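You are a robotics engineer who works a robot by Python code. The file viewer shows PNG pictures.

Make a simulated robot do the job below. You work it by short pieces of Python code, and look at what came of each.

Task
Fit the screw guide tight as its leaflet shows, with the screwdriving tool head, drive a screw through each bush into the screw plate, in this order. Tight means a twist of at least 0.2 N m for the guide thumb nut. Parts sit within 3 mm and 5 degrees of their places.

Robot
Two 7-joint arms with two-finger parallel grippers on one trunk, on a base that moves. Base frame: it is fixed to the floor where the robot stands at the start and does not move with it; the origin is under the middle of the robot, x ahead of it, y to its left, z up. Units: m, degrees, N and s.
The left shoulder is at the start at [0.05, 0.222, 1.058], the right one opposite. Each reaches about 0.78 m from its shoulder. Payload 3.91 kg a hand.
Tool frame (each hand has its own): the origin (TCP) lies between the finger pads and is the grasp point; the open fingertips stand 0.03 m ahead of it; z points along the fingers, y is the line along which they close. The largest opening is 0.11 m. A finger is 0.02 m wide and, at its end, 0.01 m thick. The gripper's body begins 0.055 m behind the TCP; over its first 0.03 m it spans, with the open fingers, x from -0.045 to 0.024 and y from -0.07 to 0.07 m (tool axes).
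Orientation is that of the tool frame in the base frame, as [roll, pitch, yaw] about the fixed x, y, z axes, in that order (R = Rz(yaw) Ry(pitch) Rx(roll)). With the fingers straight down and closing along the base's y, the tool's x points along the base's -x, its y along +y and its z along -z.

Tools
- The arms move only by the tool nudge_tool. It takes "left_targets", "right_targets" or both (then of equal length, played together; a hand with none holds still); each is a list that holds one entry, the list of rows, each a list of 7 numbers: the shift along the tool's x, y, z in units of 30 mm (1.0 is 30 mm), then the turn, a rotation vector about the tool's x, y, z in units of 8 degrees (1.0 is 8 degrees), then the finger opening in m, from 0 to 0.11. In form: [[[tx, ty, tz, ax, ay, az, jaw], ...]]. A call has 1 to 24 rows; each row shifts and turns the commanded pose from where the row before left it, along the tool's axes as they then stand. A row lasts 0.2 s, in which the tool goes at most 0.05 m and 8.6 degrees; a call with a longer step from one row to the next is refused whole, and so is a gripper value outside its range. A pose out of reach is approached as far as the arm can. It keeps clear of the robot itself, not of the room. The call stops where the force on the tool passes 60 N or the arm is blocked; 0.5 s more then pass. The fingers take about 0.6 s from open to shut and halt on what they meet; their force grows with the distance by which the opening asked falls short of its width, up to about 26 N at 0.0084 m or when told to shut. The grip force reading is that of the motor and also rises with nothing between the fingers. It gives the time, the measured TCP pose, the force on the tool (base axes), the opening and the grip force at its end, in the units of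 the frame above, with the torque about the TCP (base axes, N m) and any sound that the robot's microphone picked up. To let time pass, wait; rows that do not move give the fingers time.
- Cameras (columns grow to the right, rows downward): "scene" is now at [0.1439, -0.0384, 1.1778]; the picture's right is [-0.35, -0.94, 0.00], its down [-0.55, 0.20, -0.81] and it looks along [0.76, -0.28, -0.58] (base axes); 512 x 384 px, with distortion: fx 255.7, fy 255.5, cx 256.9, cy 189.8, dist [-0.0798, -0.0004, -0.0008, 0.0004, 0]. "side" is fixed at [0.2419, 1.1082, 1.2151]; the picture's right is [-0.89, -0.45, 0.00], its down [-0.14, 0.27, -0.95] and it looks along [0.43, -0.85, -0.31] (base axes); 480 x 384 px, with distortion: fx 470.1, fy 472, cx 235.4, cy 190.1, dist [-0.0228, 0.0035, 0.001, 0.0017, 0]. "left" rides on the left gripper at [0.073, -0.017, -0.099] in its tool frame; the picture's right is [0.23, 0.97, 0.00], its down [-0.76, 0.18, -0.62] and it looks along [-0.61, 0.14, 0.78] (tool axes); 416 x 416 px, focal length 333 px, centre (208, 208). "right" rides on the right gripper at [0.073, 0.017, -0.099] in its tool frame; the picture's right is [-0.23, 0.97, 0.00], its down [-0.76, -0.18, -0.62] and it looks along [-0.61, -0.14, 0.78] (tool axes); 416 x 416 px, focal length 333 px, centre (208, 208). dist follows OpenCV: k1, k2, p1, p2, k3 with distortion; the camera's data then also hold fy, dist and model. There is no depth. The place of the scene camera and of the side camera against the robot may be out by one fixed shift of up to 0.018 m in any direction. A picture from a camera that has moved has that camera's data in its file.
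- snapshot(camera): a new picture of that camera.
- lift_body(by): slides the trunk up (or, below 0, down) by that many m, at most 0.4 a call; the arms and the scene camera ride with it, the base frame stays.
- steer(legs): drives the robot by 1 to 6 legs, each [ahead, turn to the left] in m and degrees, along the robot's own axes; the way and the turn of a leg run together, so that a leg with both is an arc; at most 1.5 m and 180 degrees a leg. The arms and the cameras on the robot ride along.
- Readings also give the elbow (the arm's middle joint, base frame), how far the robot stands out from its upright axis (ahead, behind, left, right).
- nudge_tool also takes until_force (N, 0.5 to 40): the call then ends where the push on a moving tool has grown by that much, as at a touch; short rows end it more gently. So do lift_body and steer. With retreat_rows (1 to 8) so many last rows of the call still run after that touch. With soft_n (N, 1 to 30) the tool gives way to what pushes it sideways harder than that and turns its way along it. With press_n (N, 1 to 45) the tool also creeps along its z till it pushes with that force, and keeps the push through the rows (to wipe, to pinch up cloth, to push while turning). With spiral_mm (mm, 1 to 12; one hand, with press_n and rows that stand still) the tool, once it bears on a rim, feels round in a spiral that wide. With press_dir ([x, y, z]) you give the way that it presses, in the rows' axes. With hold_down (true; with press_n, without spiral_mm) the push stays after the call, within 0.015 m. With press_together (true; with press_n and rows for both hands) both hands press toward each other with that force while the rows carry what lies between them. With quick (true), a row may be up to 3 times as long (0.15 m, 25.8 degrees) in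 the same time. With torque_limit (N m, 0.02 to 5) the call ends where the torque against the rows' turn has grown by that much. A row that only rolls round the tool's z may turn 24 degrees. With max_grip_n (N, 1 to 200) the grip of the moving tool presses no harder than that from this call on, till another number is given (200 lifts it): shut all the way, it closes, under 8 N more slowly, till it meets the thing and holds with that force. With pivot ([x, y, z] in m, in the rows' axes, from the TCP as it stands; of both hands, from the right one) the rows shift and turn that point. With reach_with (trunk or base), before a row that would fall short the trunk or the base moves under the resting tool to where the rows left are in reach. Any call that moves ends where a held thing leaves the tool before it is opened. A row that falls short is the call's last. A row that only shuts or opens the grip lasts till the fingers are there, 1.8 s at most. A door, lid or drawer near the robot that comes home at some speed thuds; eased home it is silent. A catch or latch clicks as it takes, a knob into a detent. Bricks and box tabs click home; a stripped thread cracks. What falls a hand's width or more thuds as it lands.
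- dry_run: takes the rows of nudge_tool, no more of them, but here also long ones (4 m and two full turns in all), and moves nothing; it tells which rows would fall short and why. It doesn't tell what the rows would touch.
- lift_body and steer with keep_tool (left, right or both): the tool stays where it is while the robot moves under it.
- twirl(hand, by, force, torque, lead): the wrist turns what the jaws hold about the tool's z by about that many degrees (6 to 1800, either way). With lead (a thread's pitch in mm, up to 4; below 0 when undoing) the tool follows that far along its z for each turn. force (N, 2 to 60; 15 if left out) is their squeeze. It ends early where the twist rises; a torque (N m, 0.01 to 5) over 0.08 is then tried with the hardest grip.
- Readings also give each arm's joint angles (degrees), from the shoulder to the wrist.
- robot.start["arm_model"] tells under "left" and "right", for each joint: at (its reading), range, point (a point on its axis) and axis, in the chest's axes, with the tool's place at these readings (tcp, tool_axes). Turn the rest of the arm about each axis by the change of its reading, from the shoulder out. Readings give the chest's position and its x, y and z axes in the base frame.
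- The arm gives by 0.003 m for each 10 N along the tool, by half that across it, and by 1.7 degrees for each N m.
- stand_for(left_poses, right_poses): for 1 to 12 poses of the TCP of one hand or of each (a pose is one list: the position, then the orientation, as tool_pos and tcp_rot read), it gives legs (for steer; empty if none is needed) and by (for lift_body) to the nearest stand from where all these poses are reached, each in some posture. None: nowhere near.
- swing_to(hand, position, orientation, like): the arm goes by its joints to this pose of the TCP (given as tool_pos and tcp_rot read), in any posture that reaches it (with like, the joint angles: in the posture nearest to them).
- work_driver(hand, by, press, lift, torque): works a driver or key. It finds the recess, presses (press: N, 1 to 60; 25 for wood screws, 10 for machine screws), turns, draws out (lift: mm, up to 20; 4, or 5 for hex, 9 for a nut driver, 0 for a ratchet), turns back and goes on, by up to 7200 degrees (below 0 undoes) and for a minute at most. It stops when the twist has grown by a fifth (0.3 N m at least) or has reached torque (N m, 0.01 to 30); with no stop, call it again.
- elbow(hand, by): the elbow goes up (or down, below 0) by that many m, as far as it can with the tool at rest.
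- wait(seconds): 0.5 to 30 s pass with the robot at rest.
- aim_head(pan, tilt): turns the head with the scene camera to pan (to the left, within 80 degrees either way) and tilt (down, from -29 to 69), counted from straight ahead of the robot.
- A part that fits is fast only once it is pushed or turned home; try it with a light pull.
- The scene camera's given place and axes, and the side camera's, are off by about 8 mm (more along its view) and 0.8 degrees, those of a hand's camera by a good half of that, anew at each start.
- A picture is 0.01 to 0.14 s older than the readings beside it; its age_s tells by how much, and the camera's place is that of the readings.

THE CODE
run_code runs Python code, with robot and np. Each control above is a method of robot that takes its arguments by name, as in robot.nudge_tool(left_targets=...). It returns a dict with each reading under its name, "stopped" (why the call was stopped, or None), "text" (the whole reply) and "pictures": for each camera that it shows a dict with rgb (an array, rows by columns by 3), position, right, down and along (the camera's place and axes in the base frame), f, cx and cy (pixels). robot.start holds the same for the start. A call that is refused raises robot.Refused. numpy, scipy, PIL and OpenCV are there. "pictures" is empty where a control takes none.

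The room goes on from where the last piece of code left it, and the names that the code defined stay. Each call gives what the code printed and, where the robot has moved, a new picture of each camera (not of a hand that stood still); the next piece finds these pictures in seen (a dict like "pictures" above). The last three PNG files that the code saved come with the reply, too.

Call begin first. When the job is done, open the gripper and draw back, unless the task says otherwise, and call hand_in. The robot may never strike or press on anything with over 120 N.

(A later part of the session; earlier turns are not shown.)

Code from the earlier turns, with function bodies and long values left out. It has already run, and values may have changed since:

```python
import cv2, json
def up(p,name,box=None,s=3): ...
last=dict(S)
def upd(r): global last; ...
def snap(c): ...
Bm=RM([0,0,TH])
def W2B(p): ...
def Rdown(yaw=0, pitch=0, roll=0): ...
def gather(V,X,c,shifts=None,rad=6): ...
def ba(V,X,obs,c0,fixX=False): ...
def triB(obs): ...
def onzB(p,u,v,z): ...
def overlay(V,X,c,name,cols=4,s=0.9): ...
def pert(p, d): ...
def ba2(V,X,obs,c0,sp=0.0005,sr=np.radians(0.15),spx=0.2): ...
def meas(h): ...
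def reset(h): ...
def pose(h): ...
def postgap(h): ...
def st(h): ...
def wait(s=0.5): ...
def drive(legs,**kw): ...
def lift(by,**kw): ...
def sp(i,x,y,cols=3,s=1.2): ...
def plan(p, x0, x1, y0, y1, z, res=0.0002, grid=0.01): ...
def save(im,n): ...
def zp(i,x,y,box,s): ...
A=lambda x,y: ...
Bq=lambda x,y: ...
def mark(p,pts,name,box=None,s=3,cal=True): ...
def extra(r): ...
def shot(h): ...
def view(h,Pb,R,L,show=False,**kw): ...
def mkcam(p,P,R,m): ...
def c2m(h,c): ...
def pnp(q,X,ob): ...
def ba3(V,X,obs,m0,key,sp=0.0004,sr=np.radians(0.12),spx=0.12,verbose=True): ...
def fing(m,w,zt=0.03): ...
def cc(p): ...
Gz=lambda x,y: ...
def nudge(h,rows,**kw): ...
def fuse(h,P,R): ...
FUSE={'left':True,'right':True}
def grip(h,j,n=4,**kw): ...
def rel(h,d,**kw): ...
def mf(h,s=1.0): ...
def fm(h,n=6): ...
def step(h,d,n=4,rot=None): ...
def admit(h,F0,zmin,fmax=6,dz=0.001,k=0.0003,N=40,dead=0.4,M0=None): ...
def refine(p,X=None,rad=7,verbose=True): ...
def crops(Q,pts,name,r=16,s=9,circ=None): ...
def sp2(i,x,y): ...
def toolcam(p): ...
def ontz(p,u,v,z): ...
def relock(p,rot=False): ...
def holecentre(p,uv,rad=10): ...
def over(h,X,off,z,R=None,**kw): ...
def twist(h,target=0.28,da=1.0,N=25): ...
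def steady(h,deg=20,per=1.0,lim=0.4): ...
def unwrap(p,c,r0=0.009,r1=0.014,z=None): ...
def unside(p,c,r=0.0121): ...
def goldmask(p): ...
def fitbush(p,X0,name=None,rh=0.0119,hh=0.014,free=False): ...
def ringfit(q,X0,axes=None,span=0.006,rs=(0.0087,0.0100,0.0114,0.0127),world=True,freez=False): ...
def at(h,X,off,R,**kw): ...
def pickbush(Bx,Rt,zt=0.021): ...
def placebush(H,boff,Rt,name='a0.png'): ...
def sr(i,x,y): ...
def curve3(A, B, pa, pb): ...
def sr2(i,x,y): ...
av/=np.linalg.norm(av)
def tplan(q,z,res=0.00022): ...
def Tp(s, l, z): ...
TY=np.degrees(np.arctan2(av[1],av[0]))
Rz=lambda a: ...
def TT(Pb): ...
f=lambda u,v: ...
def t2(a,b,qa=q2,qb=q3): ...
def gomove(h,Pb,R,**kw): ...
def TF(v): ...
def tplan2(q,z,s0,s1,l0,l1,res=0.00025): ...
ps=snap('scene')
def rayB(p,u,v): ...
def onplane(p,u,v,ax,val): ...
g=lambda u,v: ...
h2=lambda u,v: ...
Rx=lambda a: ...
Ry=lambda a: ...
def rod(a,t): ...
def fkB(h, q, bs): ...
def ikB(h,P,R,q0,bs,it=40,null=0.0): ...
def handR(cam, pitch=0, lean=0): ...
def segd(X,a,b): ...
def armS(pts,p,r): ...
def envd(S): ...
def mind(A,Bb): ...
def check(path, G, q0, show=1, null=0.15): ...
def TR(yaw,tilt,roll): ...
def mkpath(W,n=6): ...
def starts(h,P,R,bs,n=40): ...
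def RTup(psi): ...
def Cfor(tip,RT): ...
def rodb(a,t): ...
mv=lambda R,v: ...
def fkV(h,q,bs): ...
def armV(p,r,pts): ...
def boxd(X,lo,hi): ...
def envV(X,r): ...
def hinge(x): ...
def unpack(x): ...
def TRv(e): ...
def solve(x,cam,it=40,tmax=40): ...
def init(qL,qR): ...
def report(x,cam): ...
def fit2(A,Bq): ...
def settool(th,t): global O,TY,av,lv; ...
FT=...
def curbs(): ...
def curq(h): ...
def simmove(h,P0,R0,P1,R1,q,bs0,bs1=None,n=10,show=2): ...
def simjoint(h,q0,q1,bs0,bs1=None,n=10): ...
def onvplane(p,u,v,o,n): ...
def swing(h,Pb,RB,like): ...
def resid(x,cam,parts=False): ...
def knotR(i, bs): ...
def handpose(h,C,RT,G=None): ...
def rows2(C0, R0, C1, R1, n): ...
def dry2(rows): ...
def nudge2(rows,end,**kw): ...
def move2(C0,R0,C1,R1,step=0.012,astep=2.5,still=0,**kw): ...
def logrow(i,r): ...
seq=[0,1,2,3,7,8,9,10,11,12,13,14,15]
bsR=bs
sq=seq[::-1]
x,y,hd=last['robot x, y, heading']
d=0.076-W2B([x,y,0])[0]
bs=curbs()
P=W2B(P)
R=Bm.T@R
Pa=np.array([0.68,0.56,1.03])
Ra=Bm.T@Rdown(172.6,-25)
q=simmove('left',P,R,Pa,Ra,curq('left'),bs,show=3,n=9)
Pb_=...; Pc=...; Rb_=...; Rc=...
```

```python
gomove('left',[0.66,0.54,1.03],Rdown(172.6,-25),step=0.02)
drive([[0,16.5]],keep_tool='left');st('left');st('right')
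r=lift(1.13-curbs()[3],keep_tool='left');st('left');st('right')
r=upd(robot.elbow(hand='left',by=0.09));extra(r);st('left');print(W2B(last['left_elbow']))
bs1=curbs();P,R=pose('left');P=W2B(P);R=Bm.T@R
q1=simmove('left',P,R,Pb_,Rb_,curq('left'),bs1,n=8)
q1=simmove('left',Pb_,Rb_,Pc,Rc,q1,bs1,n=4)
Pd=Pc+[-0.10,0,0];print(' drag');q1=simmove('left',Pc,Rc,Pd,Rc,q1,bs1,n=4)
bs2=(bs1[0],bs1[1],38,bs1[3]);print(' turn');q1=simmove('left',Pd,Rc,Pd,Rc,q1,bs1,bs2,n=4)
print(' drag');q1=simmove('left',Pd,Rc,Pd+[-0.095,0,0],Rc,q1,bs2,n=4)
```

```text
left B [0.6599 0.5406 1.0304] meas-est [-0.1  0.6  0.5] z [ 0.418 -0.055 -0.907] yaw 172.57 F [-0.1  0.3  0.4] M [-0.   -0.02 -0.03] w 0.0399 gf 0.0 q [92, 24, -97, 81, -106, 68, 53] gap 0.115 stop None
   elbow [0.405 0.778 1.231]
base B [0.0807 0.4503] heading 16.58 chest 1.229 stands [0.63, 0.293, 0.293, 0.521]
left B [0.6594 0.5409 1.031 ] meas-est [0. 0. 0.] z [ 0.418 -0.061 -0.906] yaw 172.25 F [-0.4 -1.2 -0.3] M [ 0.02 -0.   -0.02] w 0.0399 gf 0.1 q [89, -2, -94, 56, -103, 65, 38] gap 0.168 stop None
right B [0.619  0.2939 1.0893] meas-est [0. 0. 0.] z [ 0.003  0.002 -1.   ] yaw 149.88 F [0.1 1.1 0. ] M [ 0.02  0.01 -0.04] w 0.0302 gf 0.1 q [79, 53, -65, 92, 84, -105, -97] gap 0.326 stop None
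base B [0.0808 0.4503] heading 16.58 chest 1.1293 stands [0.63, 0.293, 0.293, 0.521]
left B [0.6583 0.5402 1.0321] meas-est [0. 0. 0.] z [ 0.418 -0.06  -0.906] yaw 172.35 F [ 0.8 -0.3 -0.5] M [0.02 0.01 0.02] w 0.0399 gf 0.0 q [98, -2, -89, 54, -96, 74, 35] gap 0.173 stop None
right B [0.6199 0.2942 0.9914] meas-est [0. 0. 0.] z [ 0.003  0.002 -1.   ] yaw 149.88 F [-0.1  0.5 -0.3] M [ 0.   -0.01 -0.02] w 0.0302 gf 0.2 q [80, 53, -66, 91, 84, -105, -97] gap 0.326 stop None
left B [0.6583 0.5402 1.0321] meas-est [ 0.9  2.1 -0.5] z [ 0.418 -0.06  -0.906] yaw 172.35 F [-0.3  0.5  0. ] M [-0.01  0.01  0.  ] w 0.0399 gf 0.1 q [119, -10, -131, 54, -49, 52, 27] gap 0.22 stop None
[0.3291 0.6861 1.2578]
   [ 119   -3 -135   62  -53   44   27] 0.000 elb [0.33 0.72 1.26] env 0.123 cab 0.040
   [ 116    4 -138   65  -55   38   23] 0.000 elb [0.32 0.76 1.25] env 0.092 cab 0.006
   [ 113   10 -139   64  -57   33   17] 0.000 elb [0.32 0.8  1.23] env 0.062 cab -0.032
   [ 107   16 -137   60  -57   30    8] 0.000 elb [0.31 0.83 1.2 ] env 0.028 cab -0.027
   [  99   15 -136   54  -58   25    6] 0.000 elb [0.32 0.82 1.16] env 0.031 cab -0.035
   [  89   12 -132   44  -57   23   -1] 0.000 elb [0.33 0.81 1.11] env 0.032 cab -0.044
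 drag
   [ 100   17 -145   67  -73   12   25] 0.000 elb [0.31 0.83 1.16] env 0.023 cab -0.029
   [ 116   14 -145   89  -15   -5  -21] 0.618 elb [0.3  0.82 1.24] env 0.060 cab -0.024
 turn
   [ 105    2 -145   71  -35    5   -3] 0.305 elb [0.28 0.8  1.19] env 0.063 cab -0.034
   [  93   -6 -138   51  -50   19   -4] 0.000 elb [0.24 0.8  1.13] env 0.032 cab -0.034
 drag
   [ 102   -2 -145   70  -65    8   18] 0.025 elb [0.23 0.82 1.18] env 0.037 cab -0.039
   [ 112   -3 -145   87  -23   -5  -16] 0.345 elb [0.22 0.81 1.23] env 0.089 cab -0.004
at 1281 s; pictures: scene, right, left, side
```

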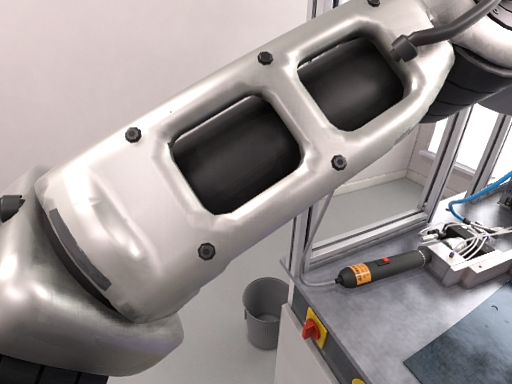

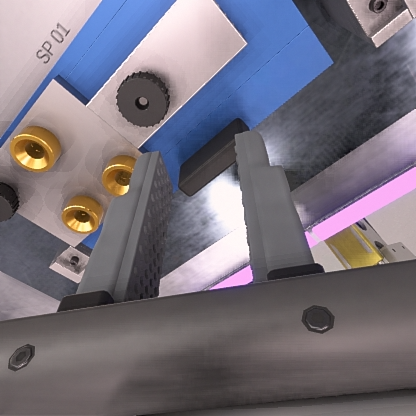

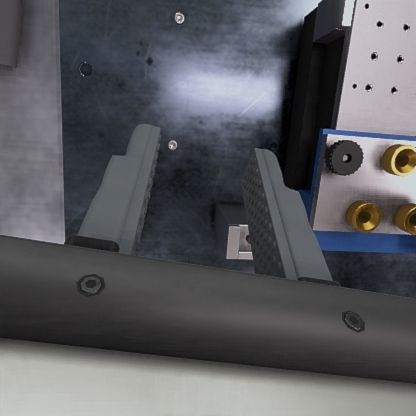

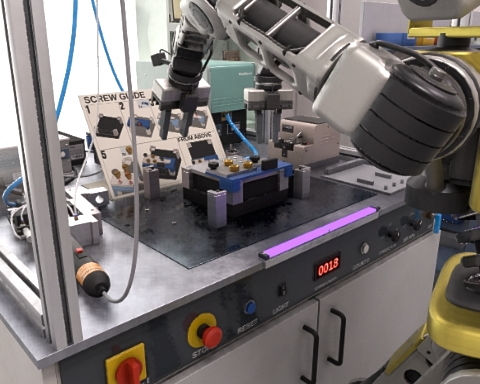

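```python
P,R=pose('right');gomove('right',W2B(P)+[0,0,0.05],R);gomove('right',[0.50,0.17,1.06],R)
def swivel(h,q,bs,dz):
    P,R,pts,_=fkB(h,q,bs);z=pts[3][2]+dz
    for i in range(200):
        p,r,pts,axs=fkB(h,q,bs);J=np.vstack([np.cross(axs,p-pts).T,axs.T]);n=np.linalg.svd(J)[2][-1]
        gz=(np.cross(axs[:3],pts[3]-pts[:3])[:,2]*n[:3]).sum();e=z-pts[3][2]
        if abs(e)<0.002: break
        q=ikB(h,P,R,q+np.sign(gz*e)*n*1.0,bs)[0]
    return q
bs1=curbs();P,R=pose('left');P=W2B(P);R=Bm.T@R
for pg,dz in ((-30,-0.025),(-30,0.0)):
    print('=== pitch',pg,dz)
    q1=swivel('left',curq('left'),bs1,dz)
    Pb_=Tp(-75,55,0.93);Rc=Bm.T@Rdown(TY+180,pg);Pc=Tp(-55,62,0.837)
    q1=simmove('left',P,R,Pb_,Rc,q1,bs1,n=8,show=4);q1=simmove('left',Pb_,Rc,Pc,Rc,q1,bs1,n=4)
    b=bs1;Pq=Pc
    for dx,hd in ((0.06,30),(0.05,42),(0.085,None)):
        q1=simmove('left',Pq,Rc,Pq-[dx,0,0],Rc,q1,b,n=4,show=4);Pq=Pq-[dx,0,0]
        if hd: b2=(b[0],b[1],hd,b[3]);q1=simmove('left',Pq,Rc,Pq,Rc,q1,b,b2,n=4,show=4);b=b2
```

```text
right B [0.6192 0.2949 1.0418] meas-est [-0.6  0.7  0.4] z [ 0.003  0.002 -1.   ] yaw 149.88 F [-0.2 -0.1  0.5] M [-0.    0.06  0.03] w 0.0302 gf 0.1 q [93, 53, -74, 89, 91, -107, -97] gap 0.329 stop None
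   elbow [0.44  0.089 1.145]
right B [0.4997 0.1695 1.0592] meas-est [-0.7 -1.  -1.7] z [ 0.004  0.002 -1.   ] yaw 149.95 F [ 0.9  0.  -0.3] M [-0.03  0.01  0.  ] w 0.0302 gf 0.1 q [94, 85, -69, 116, 101, -111, -100] gap 0.235 stop None
   elbow [ 0.308 -0.021  1.137]
=== pitch -30 -0.025
   [ 108    8 -121   61  -71   50   25] 0.000 elb [0.33 0.78 1.21] env 0.072 cab -0.009
   [  99   17 -120   52  -70   45    7] 0.000 elb [0.31 0.83 1.16] env 0.026 cab -0.030
   [  92   14 -119   44  -69   42    3] 0.000 elb [0.33 0.81 1.13] env 0.036 cab -0.041
   [  84    8 -116   29  -66   42   -7] 0.000 elb [0.34 0.78 1.08] env 0.034 cab -0.040
   [  95   21 -128   63  -77   31   17] 0.000 elb [0.3  0.85 1.14] env 0.014 cab -0.021
   [  84   -2 -116   34  -69   41   -5] 0.000 elb [0.28 0.79 1.09] env 0.034 cab -0.046
   [  93    9 -125   61  -77   32   14] 0.000 elb [0.25 0.84 1.13] env 0.033 cab -0.030
   [  84  -11 -115   35  -70   41   -6] 0.000 elb [0.23 0.78 1.09] env 0.034 cab -0.033
   [  98    4 -128   74  -83   28   22] 0.000 elb [0.18 0.85 1.15] env 0.034 cab -0.031
=== pitch -30 0.0
   [ 115    3 -136   61  -53   43   20] 0.000 elb [0.33 0.76 1.24] env 0.094 cab 0.008
   [ 104   14 -134   52  -54   39    3] 0.000 elb [0.32 0.81 1.19] env 0.037 cab -0.041
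   [  96   11 -133   44  -53   38   -1] 0.000 elb [0.33 0.8  1.15] env 0.036 cab -0.047
   [  86    6 -129   29  -51   39   -9] 0.000 elb [0.34 0.78 1.1 ] env 0.034 cab -0.035
   [ 100   16 -142   63  -59   24   11] 0.000 elb [0.32 0.83 1.16] env 0.027 cab -0.030
   [  88   -4 -128   34  -54   38   -7] 0.000 elb [0.28 0.78 1.1 ] env 0.034 cab -0.045
   [  98    4 -138   61  -60   26    9] 0.000 elb [0.26 0.82 1.16] env 0.034 cab -0.039
   [  87  -13 -126   35  -56   38   -9] 0.000 elb [0.23 0.78 1.1 ] env 0.034 cab -0.034
   [ 104   -2 -140   74  -65   19   15] 0.000 elb [0.2  0.83 1.18] env 0.034 cab -0.031
at 1284 s; pictures: scene, right, side
```

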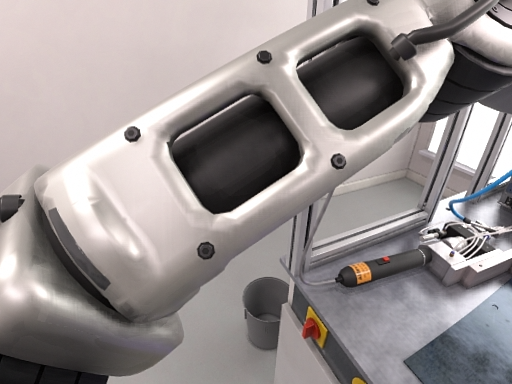

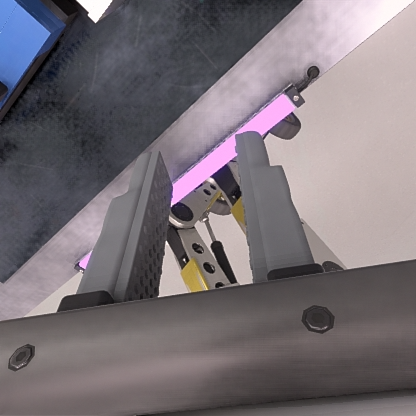

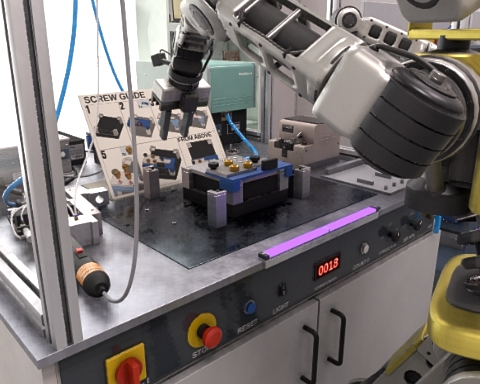

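```python
Rg=Rdown(TY+180,-32)
gomove('left',[0.655,0.66,0.99],Rg,step=0.02,j=0.11)
gomove('left',Tp(-70,60,0.925),Rg,step=0.015)
wait();pl=shot('left');st('left')
pts=[Tp(*v) for v in FT.values()]
mark(pl,pts,'a.png',s=3)
```

```text
left B [0.6555 0.6599 0.9892] meas-est [ 0.5 -0.1 -0.7] z [ 0.526 -0.07  -0.848] yaw 172.60 F [-0.5 -0.5 -0.6] M [0.01 0.   0.  ] w 0.11 gf 0.0 q [113, 11, -127, 72, -74, 41, 33] gap 0.124 stop None
   elbow [0.31  0.796 1.238]
left B [0.6916 0.7772 0.9252] meas-est [0.5 1.3 0.5] z [ 0.526 -0.07  -0.848] yaw 172.57 F [0.  0.  0.2] M [ 0.01 -0.01 -0.01] w 0.11 gf 0.1 q [98, 17, -120, 51, -68, 41, 5] gap 0.075 stop None
   elbow [0.315 0.828 1.16 ]
left B [0.6916 0.7772 0.9252] meas-est [0.5 1.3 0.4] z [ 0.526 -0.07  -0.848] yaw 172.57 F [-0.8  0.2  0.2] M [ 0.03 -0.01  0.04] w 0.11 gf 0.0 q [98, 17, -121, 51, -68, 41, 6] gap 0.075 stop None
at 1290 s; pictures: scene, left, side, a.png
```

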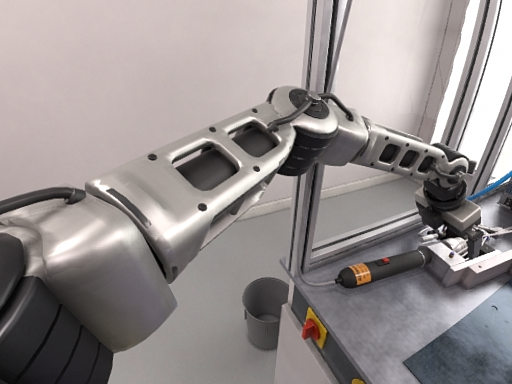

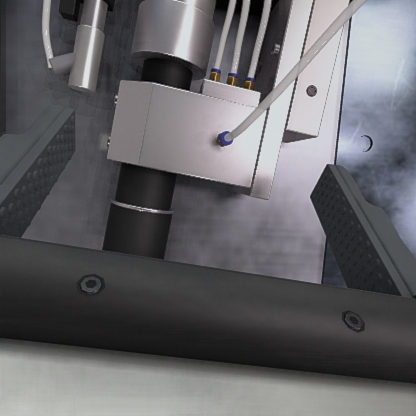

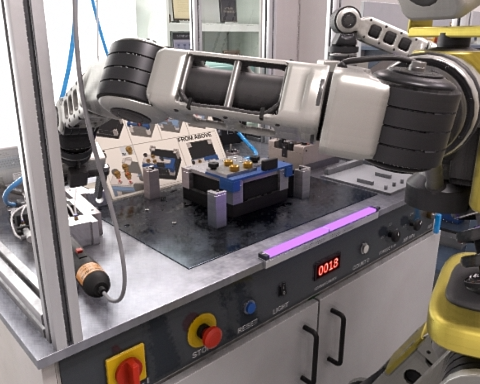

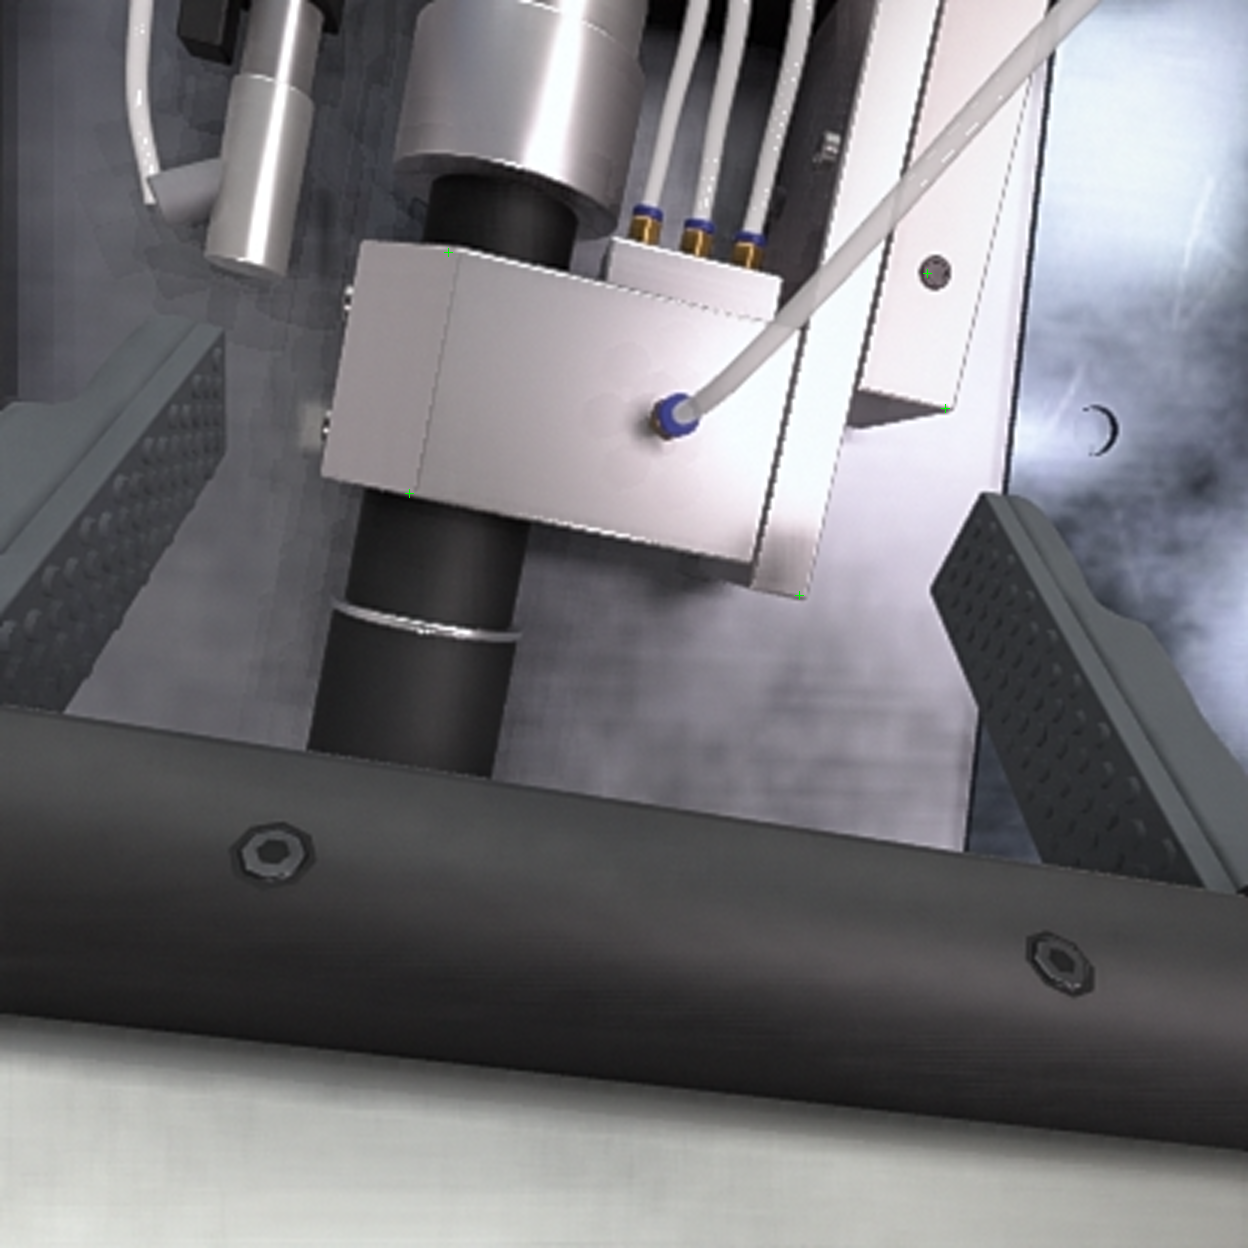

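```python
settool(0,(0.2,-1.3))
gomove('left',Tp(-55,62,0.89),Rg,step=0.012)
r=gomove('left',Tp(-55,62,0.839),Rg,step=0.004,until_force=4)
assert not r['stopped']
grip('left',0.0,n=5,max_grip_n=200)
FUSE['left']=False
plg=shot('left');Gd=(W2B(pose('left')[0]),Bm.T@pose('left')[1])
for i in range(8):
    F,M,r=step('left',-av*0.002+np.array([0,0,0.0005]),n=2)
    print(((W2B(meas('left')[0])-Gd[0])*1000).round(1),TF(F).round(1),TF(M).round(2),r['left_grip_width'],r['stopped'])
    if r['stopped'] or np.linalg.norm(F)>23: break
pl=shot('left');save(np.hstack([cv2.resize(p['rgb'],None,fx=1.6,fy=1.6) for p in (plg,pl)]),'a.png')
```

```text
O [0.753  0.7067 0.852 ] yaw -7.426220819905495
left B [0.7063 0.7752 0.8894] meas-est [-0.6 -0.3 -1.8] z [ 0.524 -0.068 -0.849] yaw 172.61 F [-0.2 -0.2  0.2] M [ 0.01 -0.02  0.02] w 0.11 gf 0.1 q [91, 12, -118, 40, -67, 41, 0] gap 0.092 stop None
   elbow [0.328 0.808 1.127]
left B [0.7066 0.7756 0.839 ] meas-est [0.3 1.4 0. ] z [ 0.524 -0.067 -0.849] yaw 172.62 F [-0.3 -0.4  0.3] M [-0.04 -0.01  0.01] w 0.11 gf 0.0 q [84, 9, -117, 32, -66, 38, -4] gap 0.104 stop None
   elbow [0.331 0.793 1.091]
left B [0.7066 0.7756 0.839 ] meas-est [ 0.2  1.3 -0.3] z [ 0.524 -0.067 -0.849] yaw 172.62 F [-0.3  0.1  0.3] M [ 0.    0.   -0.02] w 0.1024 gf 26.2 q [84, 9, -117, 32, -66, 38, -4] gap 0.104 stop None
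[ 0.1  1.3 -0.3] [7.  2.  0.1] [-0.01 -0.02 -0.09] 0.1024 None
[-0.5  0.6  0.4] [ 9.   1.9 -2.5] [-0.2  -0.16 -0.22] 0.1023 None
[-3.7  0.1  2. ] [ 8.5  1.  -1.7] [-0.51  0.07 -0.36] 0.1023 None
[-4.2  1.1  0.2] [ 8.5 -0.  -2.7] [ 0.01 -0.08  0.09] 0.1023 None
[-9.   0.1  1.2] [ 7.3  0.3 -2.5] [-0.27 -0.19 -0.38] 0.1019 None
[-9.   1.1  1.5] [ 7.3  0.8 -4.3] [-0.14 -0.08 -0.06] 0.1019 None
[-11.4   1.6   1.1] [ 7.1  0.1 -4. ] [ 0.12 -0.29  0.23] 0.1019 None
[-13.4   1.8   0.7] [ 7.3  0.3 -5.4] [ 0.03 -0.11  0.06] 0.102 None
at 1301 s; pictures: scene, left, side, a.png
```

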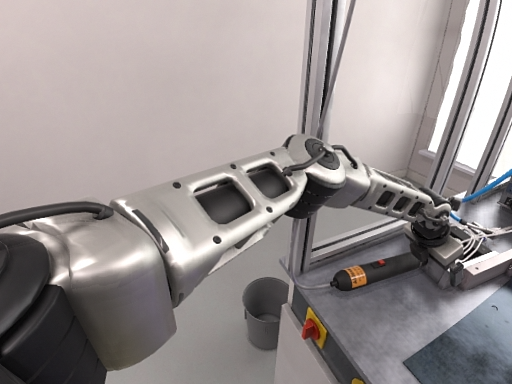

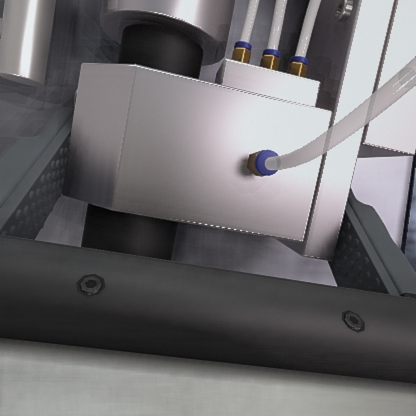

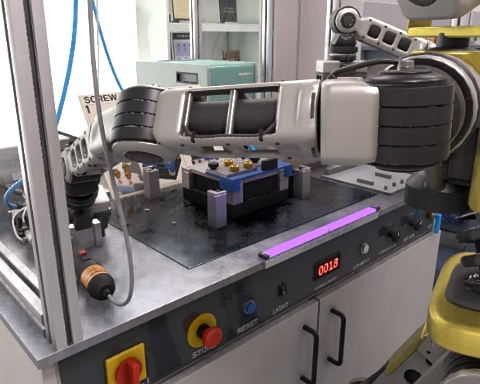

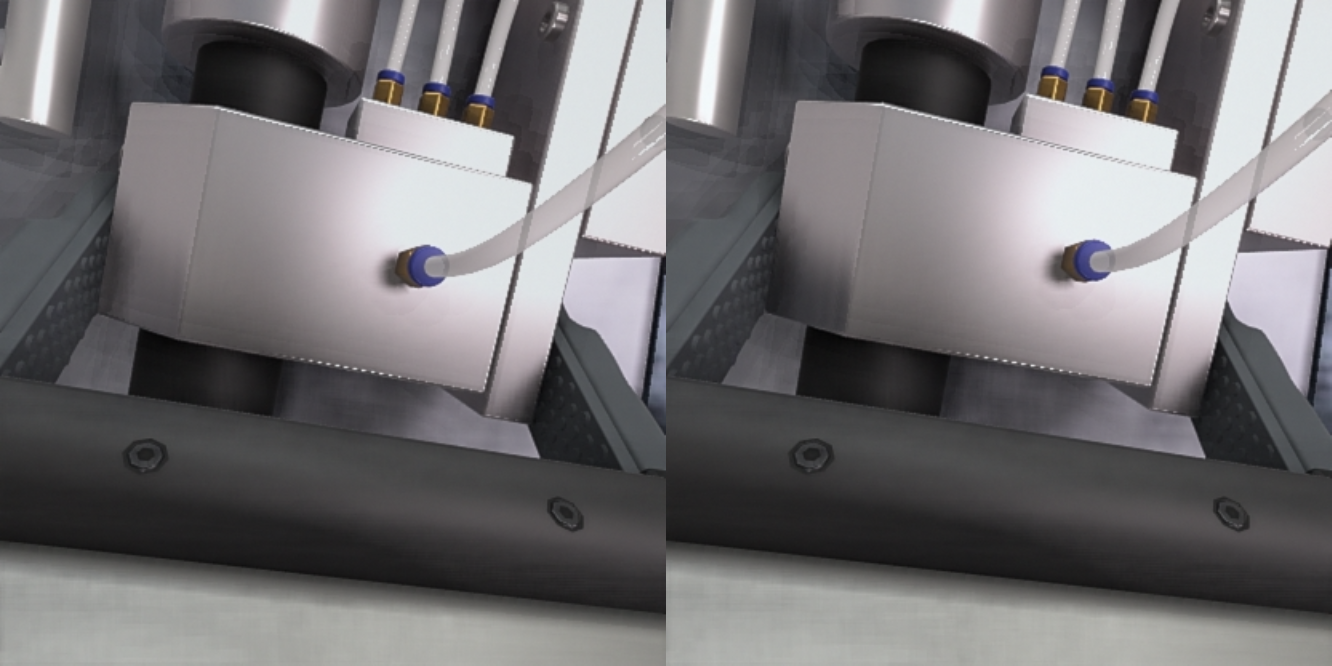

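```python
Rs=Bm@Rz(4.4)@Gd[1]
def dragto(dx,dy=0.0,R=Rs):
    r=gomove('left',Gd[0]+[dx,dy,0.003],R,step=0.005,astep=0.6,until_force=14)
    if r['stopped']: raise Exception(r['stopped'])
dragto(-0.06)
c0=pose('left');m0=meas('left')
drive([[0,13]],keep_tool='left');st('left');print(W2B(last['left_elbow']));st('right')
pl=shot('left');save(np.hstack([cv2.resize(p['rgb'],None,fx=1.6,fy=1.6) for p in (plg,pl)]),'a.png')
```

```text
left B [0.6466 0.7756 0.842 ] meas-est [ 2.6 -0.4 -2.2] z [ 0.528 -0.027 -0.849] yaw 177.02 F [ 7.  -0.5 -2.3] M [0.31 0.09 0.12] w 0.102 gf 26.1 q [92, 22, -123, 65, -90, 32, 29] gap 0.066 stop None
   elbow [0.3   0.852 1.134]
base B [0.0747 0.4462] heading 29.78 chest 1.1328 stands [0.709, 0.293, 0.293, 0.579]
left B [0.6426 0.7826 0.8392] meas-est [0. 0. 0.] z [ 0.524 -0.016 -0.852] yaw 178.13 F [-6.6  6.9 -0.1] M [-0.27  0.05  0.21] w 0.102 gf 26.1 q [84, 1, -113, 41, -81, 39, 10] gap 0.099 stop None
[0.2714 0.8086 1.0937]
right B [0.5516 0.274  1.0584] meas-est [0. 0. 0.] z [ 0.  0. -1.] yaw 163.18 F [-0.3  0.5  0.6] M [ 0.03 -0.01  0.03] w 0.0302 gf 0.0 q [93, 85, -69, 116, 101, -110, -100] gap 0.285 stop None
at 1306 s; pictures: scene, right, left, side, a.png
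```

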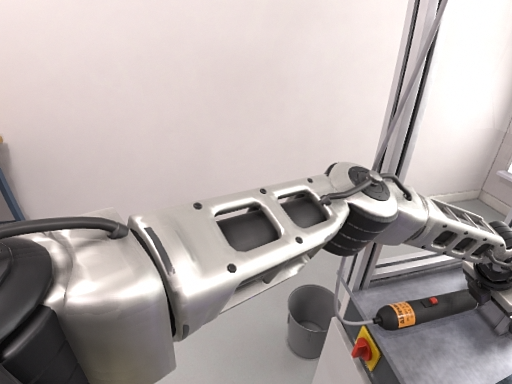

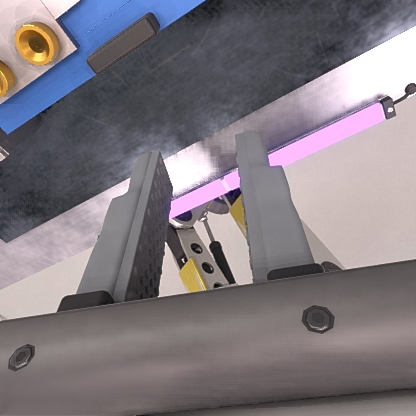

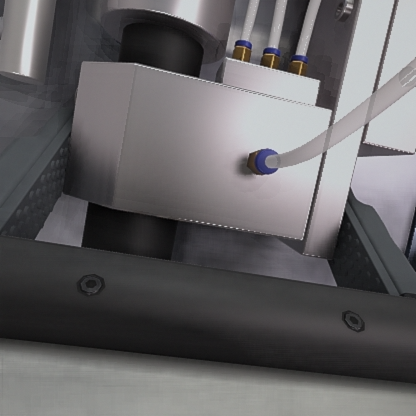

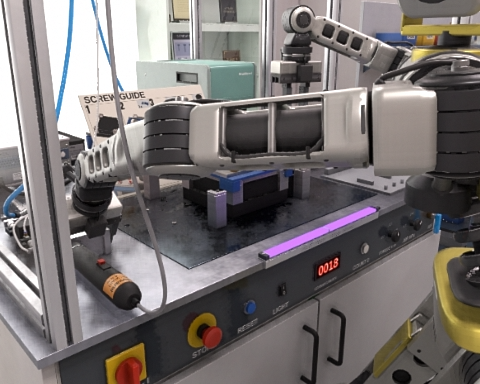

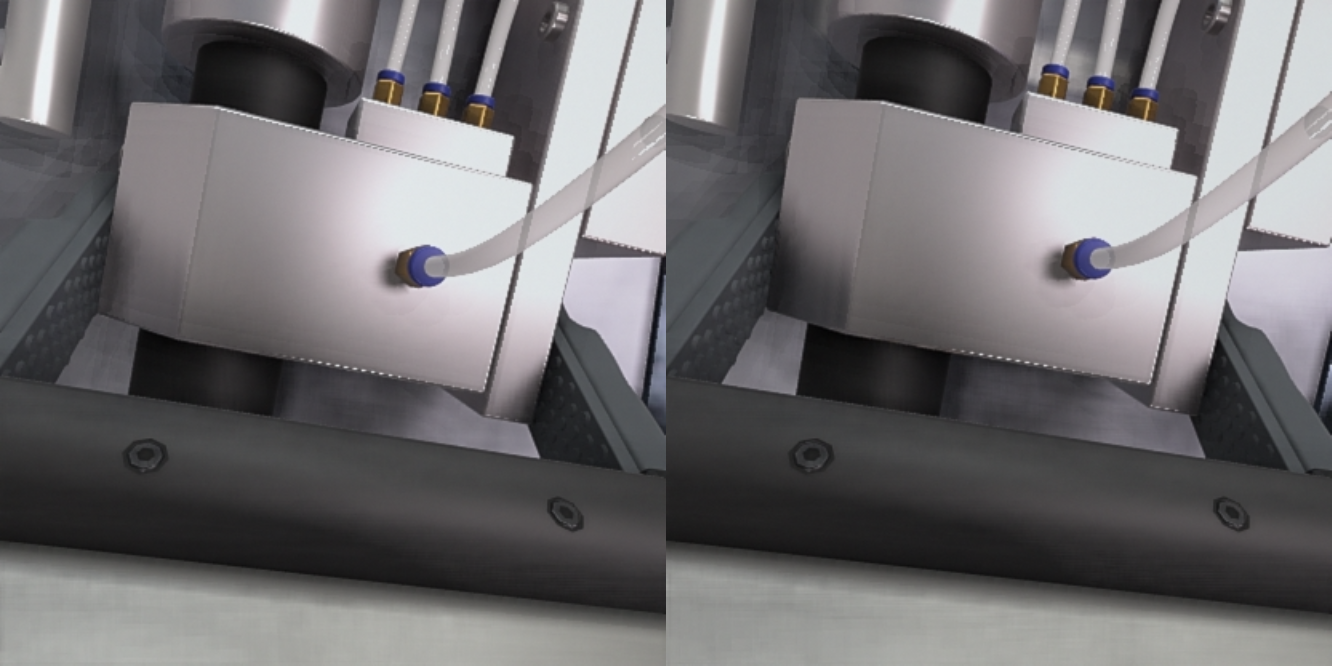

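```python
r=upd(robot.aim_head(pan=0,tilt=45))
dragto(-0.12,-0.002)
drive([[0,13.5]],keep_tool='left');st('left');print(W2B(last['left_elbow']));st('right')
dragto(-0.203,-0.004)
pl=shot('left');save(np.hstack([cv2.resize(p['rgb'],None,fx=1.6,fy=1.6) for p in (plg,pl)]),'a.png')
ps=snap('scene');up(ps,'b.png',None,2.2)
```

```text
> stopped in row 3 (left hand): the force on the tool changed by as much as was asked; the commanded pose now lies on the row's line, as far along as the tool got
left B [0.6395 0.7808 0.8407] meas-est [0. 0. 0.] z [ 0.525 -0.015 -0.851] yaw 178.38 F [-3.2  0.2  0.3] M [ 0.2  -0.07  0.26] w 0.1019 gf 25.8 q [84, 2, -113, 42, -82, 38, 11] gap 0.096 stop stopped in row 3 (left hand): the force on the tool changed by as much as was asked; the commanded pose now lies on the row's line, as far along as the tool got
   elbow [0.268 0.812 1.094]
Traceback (most recent call last):
  File "code153", line 3, in <module>
    dragto(-0.12,-0.002)
    ~~~~~~^^^^^^^^^^^^^^
  File "code152", line 5, in dragto
    if r['stopped']: raise Exception(r['stopped'])
                     ^^^^^^^^^^^^^^^^^^^^^^^^^^^^^
Exception: stopped in row 3 (left hand): the force on the tool changed by as much as was asked; the commanded pose now lies on the row's line, as far along as the tool got
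at 1309 s; pictures: scene, left, side
```

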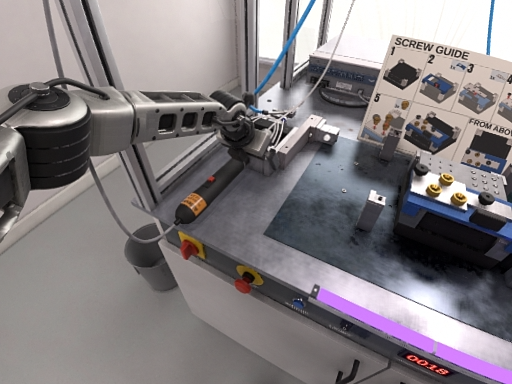

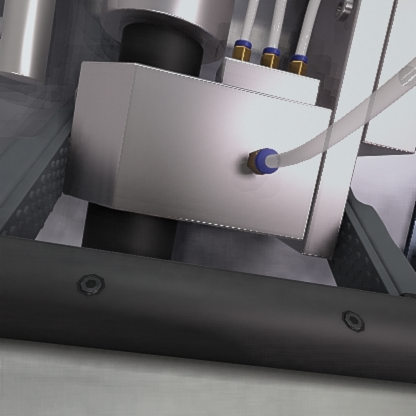

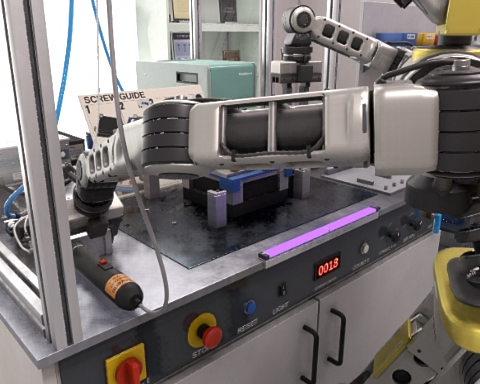

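```python
def dragto(dx,dy=0.0,R=Rs,uf=21):
    r=gomove('left',Gd[0]+[dx,dy,0.003],R,step=0.005,astep=0.6,until_force=uf)
    if r['stopped']: raise Exception(r['stopped'])
dragto(-0.12,-0.002)
drive([[0,13.5]],keep_tool='left');st('left');print(W2B(last['left_elbow']));st('right')
dragto(-0.203,-0.004)
pl=shot('left');save(np.hstack([cv2.resize(p['rgb'],None,fx=1.6,fy=1.6) for p in (plg,pl)]),'a.png')
ps=snap('scene');up(ps,'b.png',None,2.2)
```

```text
left B [0.5866 0.7736 0.842 ] meas-est [ 2.8  2.4 -1.3] z [ 0.528 -0.027 -0.849] yaw 177.02 F [ 6.   1.5 -0.5] M [ 0.05 -0.25  0.33] w 0.1019 gf 25.8 q [91, 12, -120, 67, -94, 33, 31] gap 0.083 stop None
   elbow [0.238 0.857 1.129]
base B [0.0757 0.4499] heading 43.18 chest 1.132 stands [0.658, 0.293, 0.293, 0.579]
left B [0.5866 0.7789 0.8399] meas-est [0. 0. 0.] z [ 0.524 -0.021 -0.852] yaw 177.53 F [-7.1  6.9  0.4] M [-0.29 -0.15  0.2 ] w 0.1019 gf 25.3 q [83, -8, -111, 43, -84, 39, 8] gap 0.108 stop None
[0.2136 0.8002 1.0895]
right B [0.5778 0.3866 1.0591] meas-est [0. 0. 0.] z [-0.002  0.    -1.   ] yaw 176.68 F [ 0.4 -0.1  0.3] M [ 0.01 -0.02 -0.03] w 0.0302 gf 0.1 q [92, 85, -69, 116, 101, -110, -101] gap 0.376 stop None
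left B [0.5036 0.7716 0.842 ] meas-est [ 1.8 -1.5 -1.9] z [ 0.528 -0.027 -0.849] yaw 177.02 F [8.3 3.2 0.5] M [-0.38  0.03 -0.08] w 0.102 gf 25.5 q [92, 7, -120, 78, -102, 33, 37] gap 0.11 stop None
   elbow [0.163 0.864 1.137]
at 1319 s; pictures: scene, right, left, side, a.png, b.png
```

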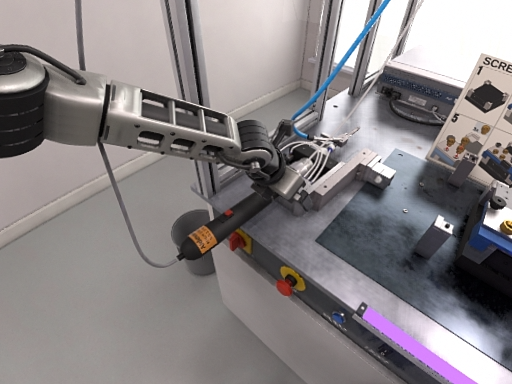

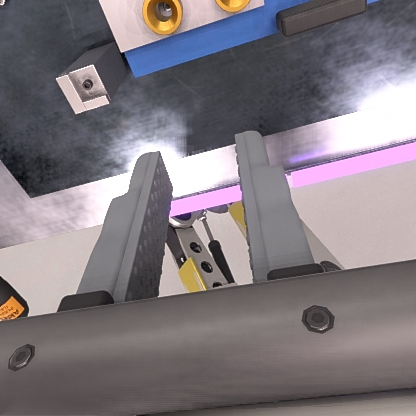

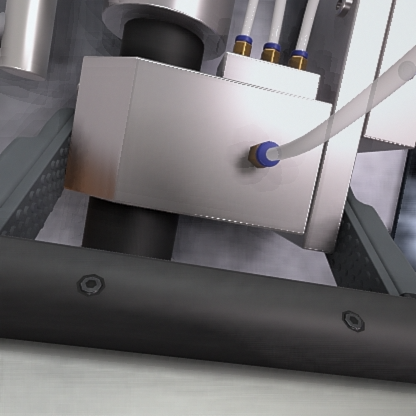

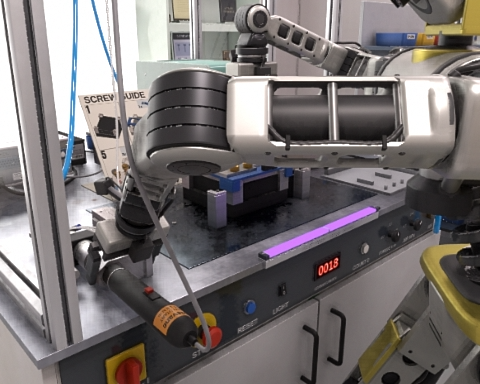

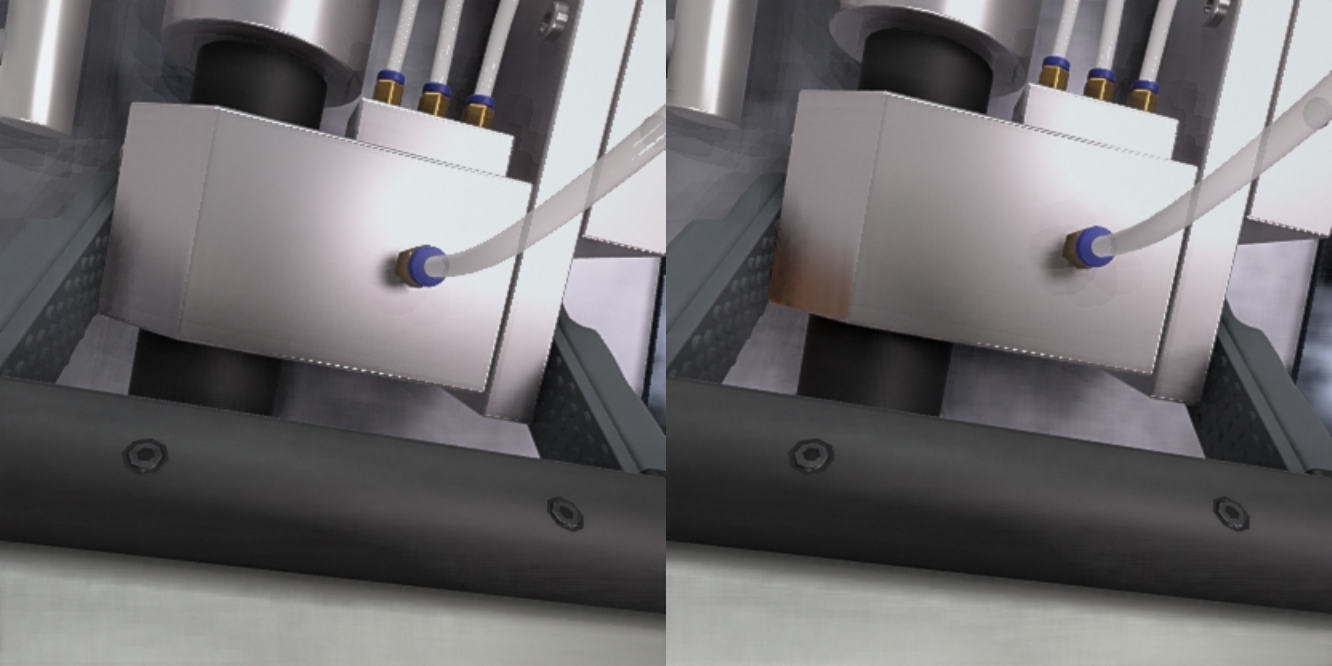

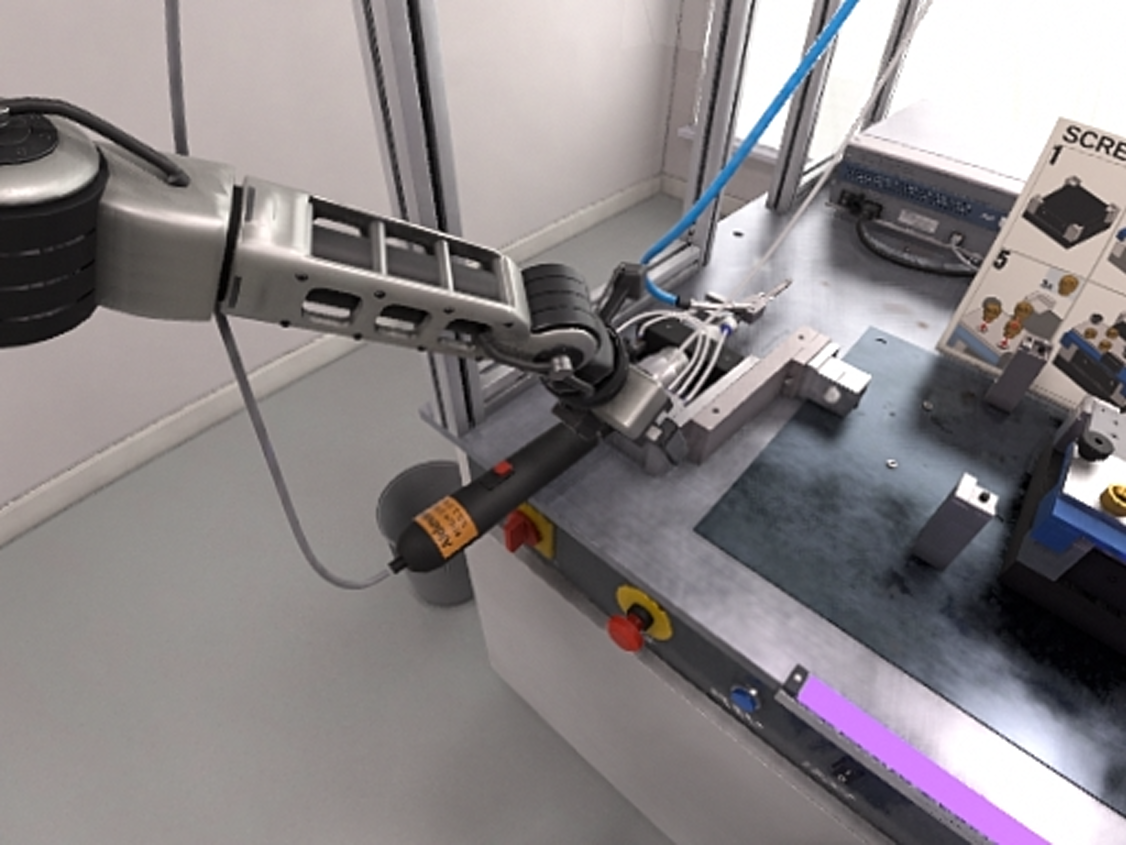

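```python
step('left',np.array([0.002,0.0005,-0.001]),n=2)
grip('left',0.11,n=4);wait();FUSE['left']=True;reset('left')
P,R=pose('left');Ph=W2B(P)
O=np.array([*(Ph+Rz(-3)@np.array([0.058,-0.062,0]))[:2],0.852]);av=Rz(-3)@np.array([1.,0,0]);lv=Rz(-3)@np.array([0,1.,0]);TY=-3;print(O)
gomove('left',Ph+[0,0,0.06],R,step=0.008)
gomove('left',Tp(-75,65,0.925),Rdown(TY+180,-12),step=0.012,astep=4)
r=lift(1.165-curbs()[3],keep_tool='left');wait();st('left');st('right')
pl=shot('left');mark(pl,[Tp(*v) for v in FT.values()],'a.png',s=3)
```

```text
left B [0.5056 0.7721 0.841 ] meas-est [-0.6 -1.7 -0.8] z [ 0.528 -0.027 -0.849] yaw 177.02 F [-0.1 -1.   0.1] M [ 0.01 -0.02  0.01] w 0.1099 gf 0.0 q [92, 7, -120, 78, -101, 33, 36] gap 0.108 stop None
[0.5597 0.7054 0.852 ]
left B [0.5049 0.771  0.901 ] meas-est [-0.1  0.7  0.8] z [ 0.532 -0.026 -0.846] yaw 177.16 F [ 0.3 -0.4 -0.1] M [-0.03  0.01  0.  ] w 0.1099 gf 0.0 q [98, 9, -115, 82, -96, 38, 33] gap 0.108 stop None
   elbow [0.153 0.871 1.17 ]
left B [0.4883 0.7741 0.9251] meas-est [ 0.2 -0.3  0.2] z [ 0.206 -0.011 -0.978] yaw 176.99 F [-0.2  0.7  0.2] M [-0.01 -0.03  0.  ] w 0.1099 gf 0.1 q [100, 3, -111, 68, -75, 63, 16] gap 0.103 stop None
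   elbow [0.179 0.845 1.179]
base B [0.0756 0.4499] heading 43.18 chest 1.162 stands [0.594, 0.293, 0.293, 0.579]
left B [0.4887 0.7741 0.9246] meas-est [-0.4 -0.5  1. ] z [ 0.204 -0.011 -0.979] yaw 176.98 F [-0.1  0.6  0.2] M [ 0.    0.02 -0.01] w 0.1099 gf 0.0 q [98, 2, -113, 67, -76, 60, 16] gap 0.102 stop None
right B [0.5801 0.3871 1.0905] meas-est [0.1 0.1 0. ] z [-0.003  0.    -1.   ] yaw 176.68 F [ 0.2 -0.6 -0.1] M [0.02 0.03 0.01] w 0.0302 gf 0.1 q [96, 85, -72, 116, 101, -111, -100] gap 0.378 stop None
at 1327 s; pictures: scene, right, left, side, a.png
```

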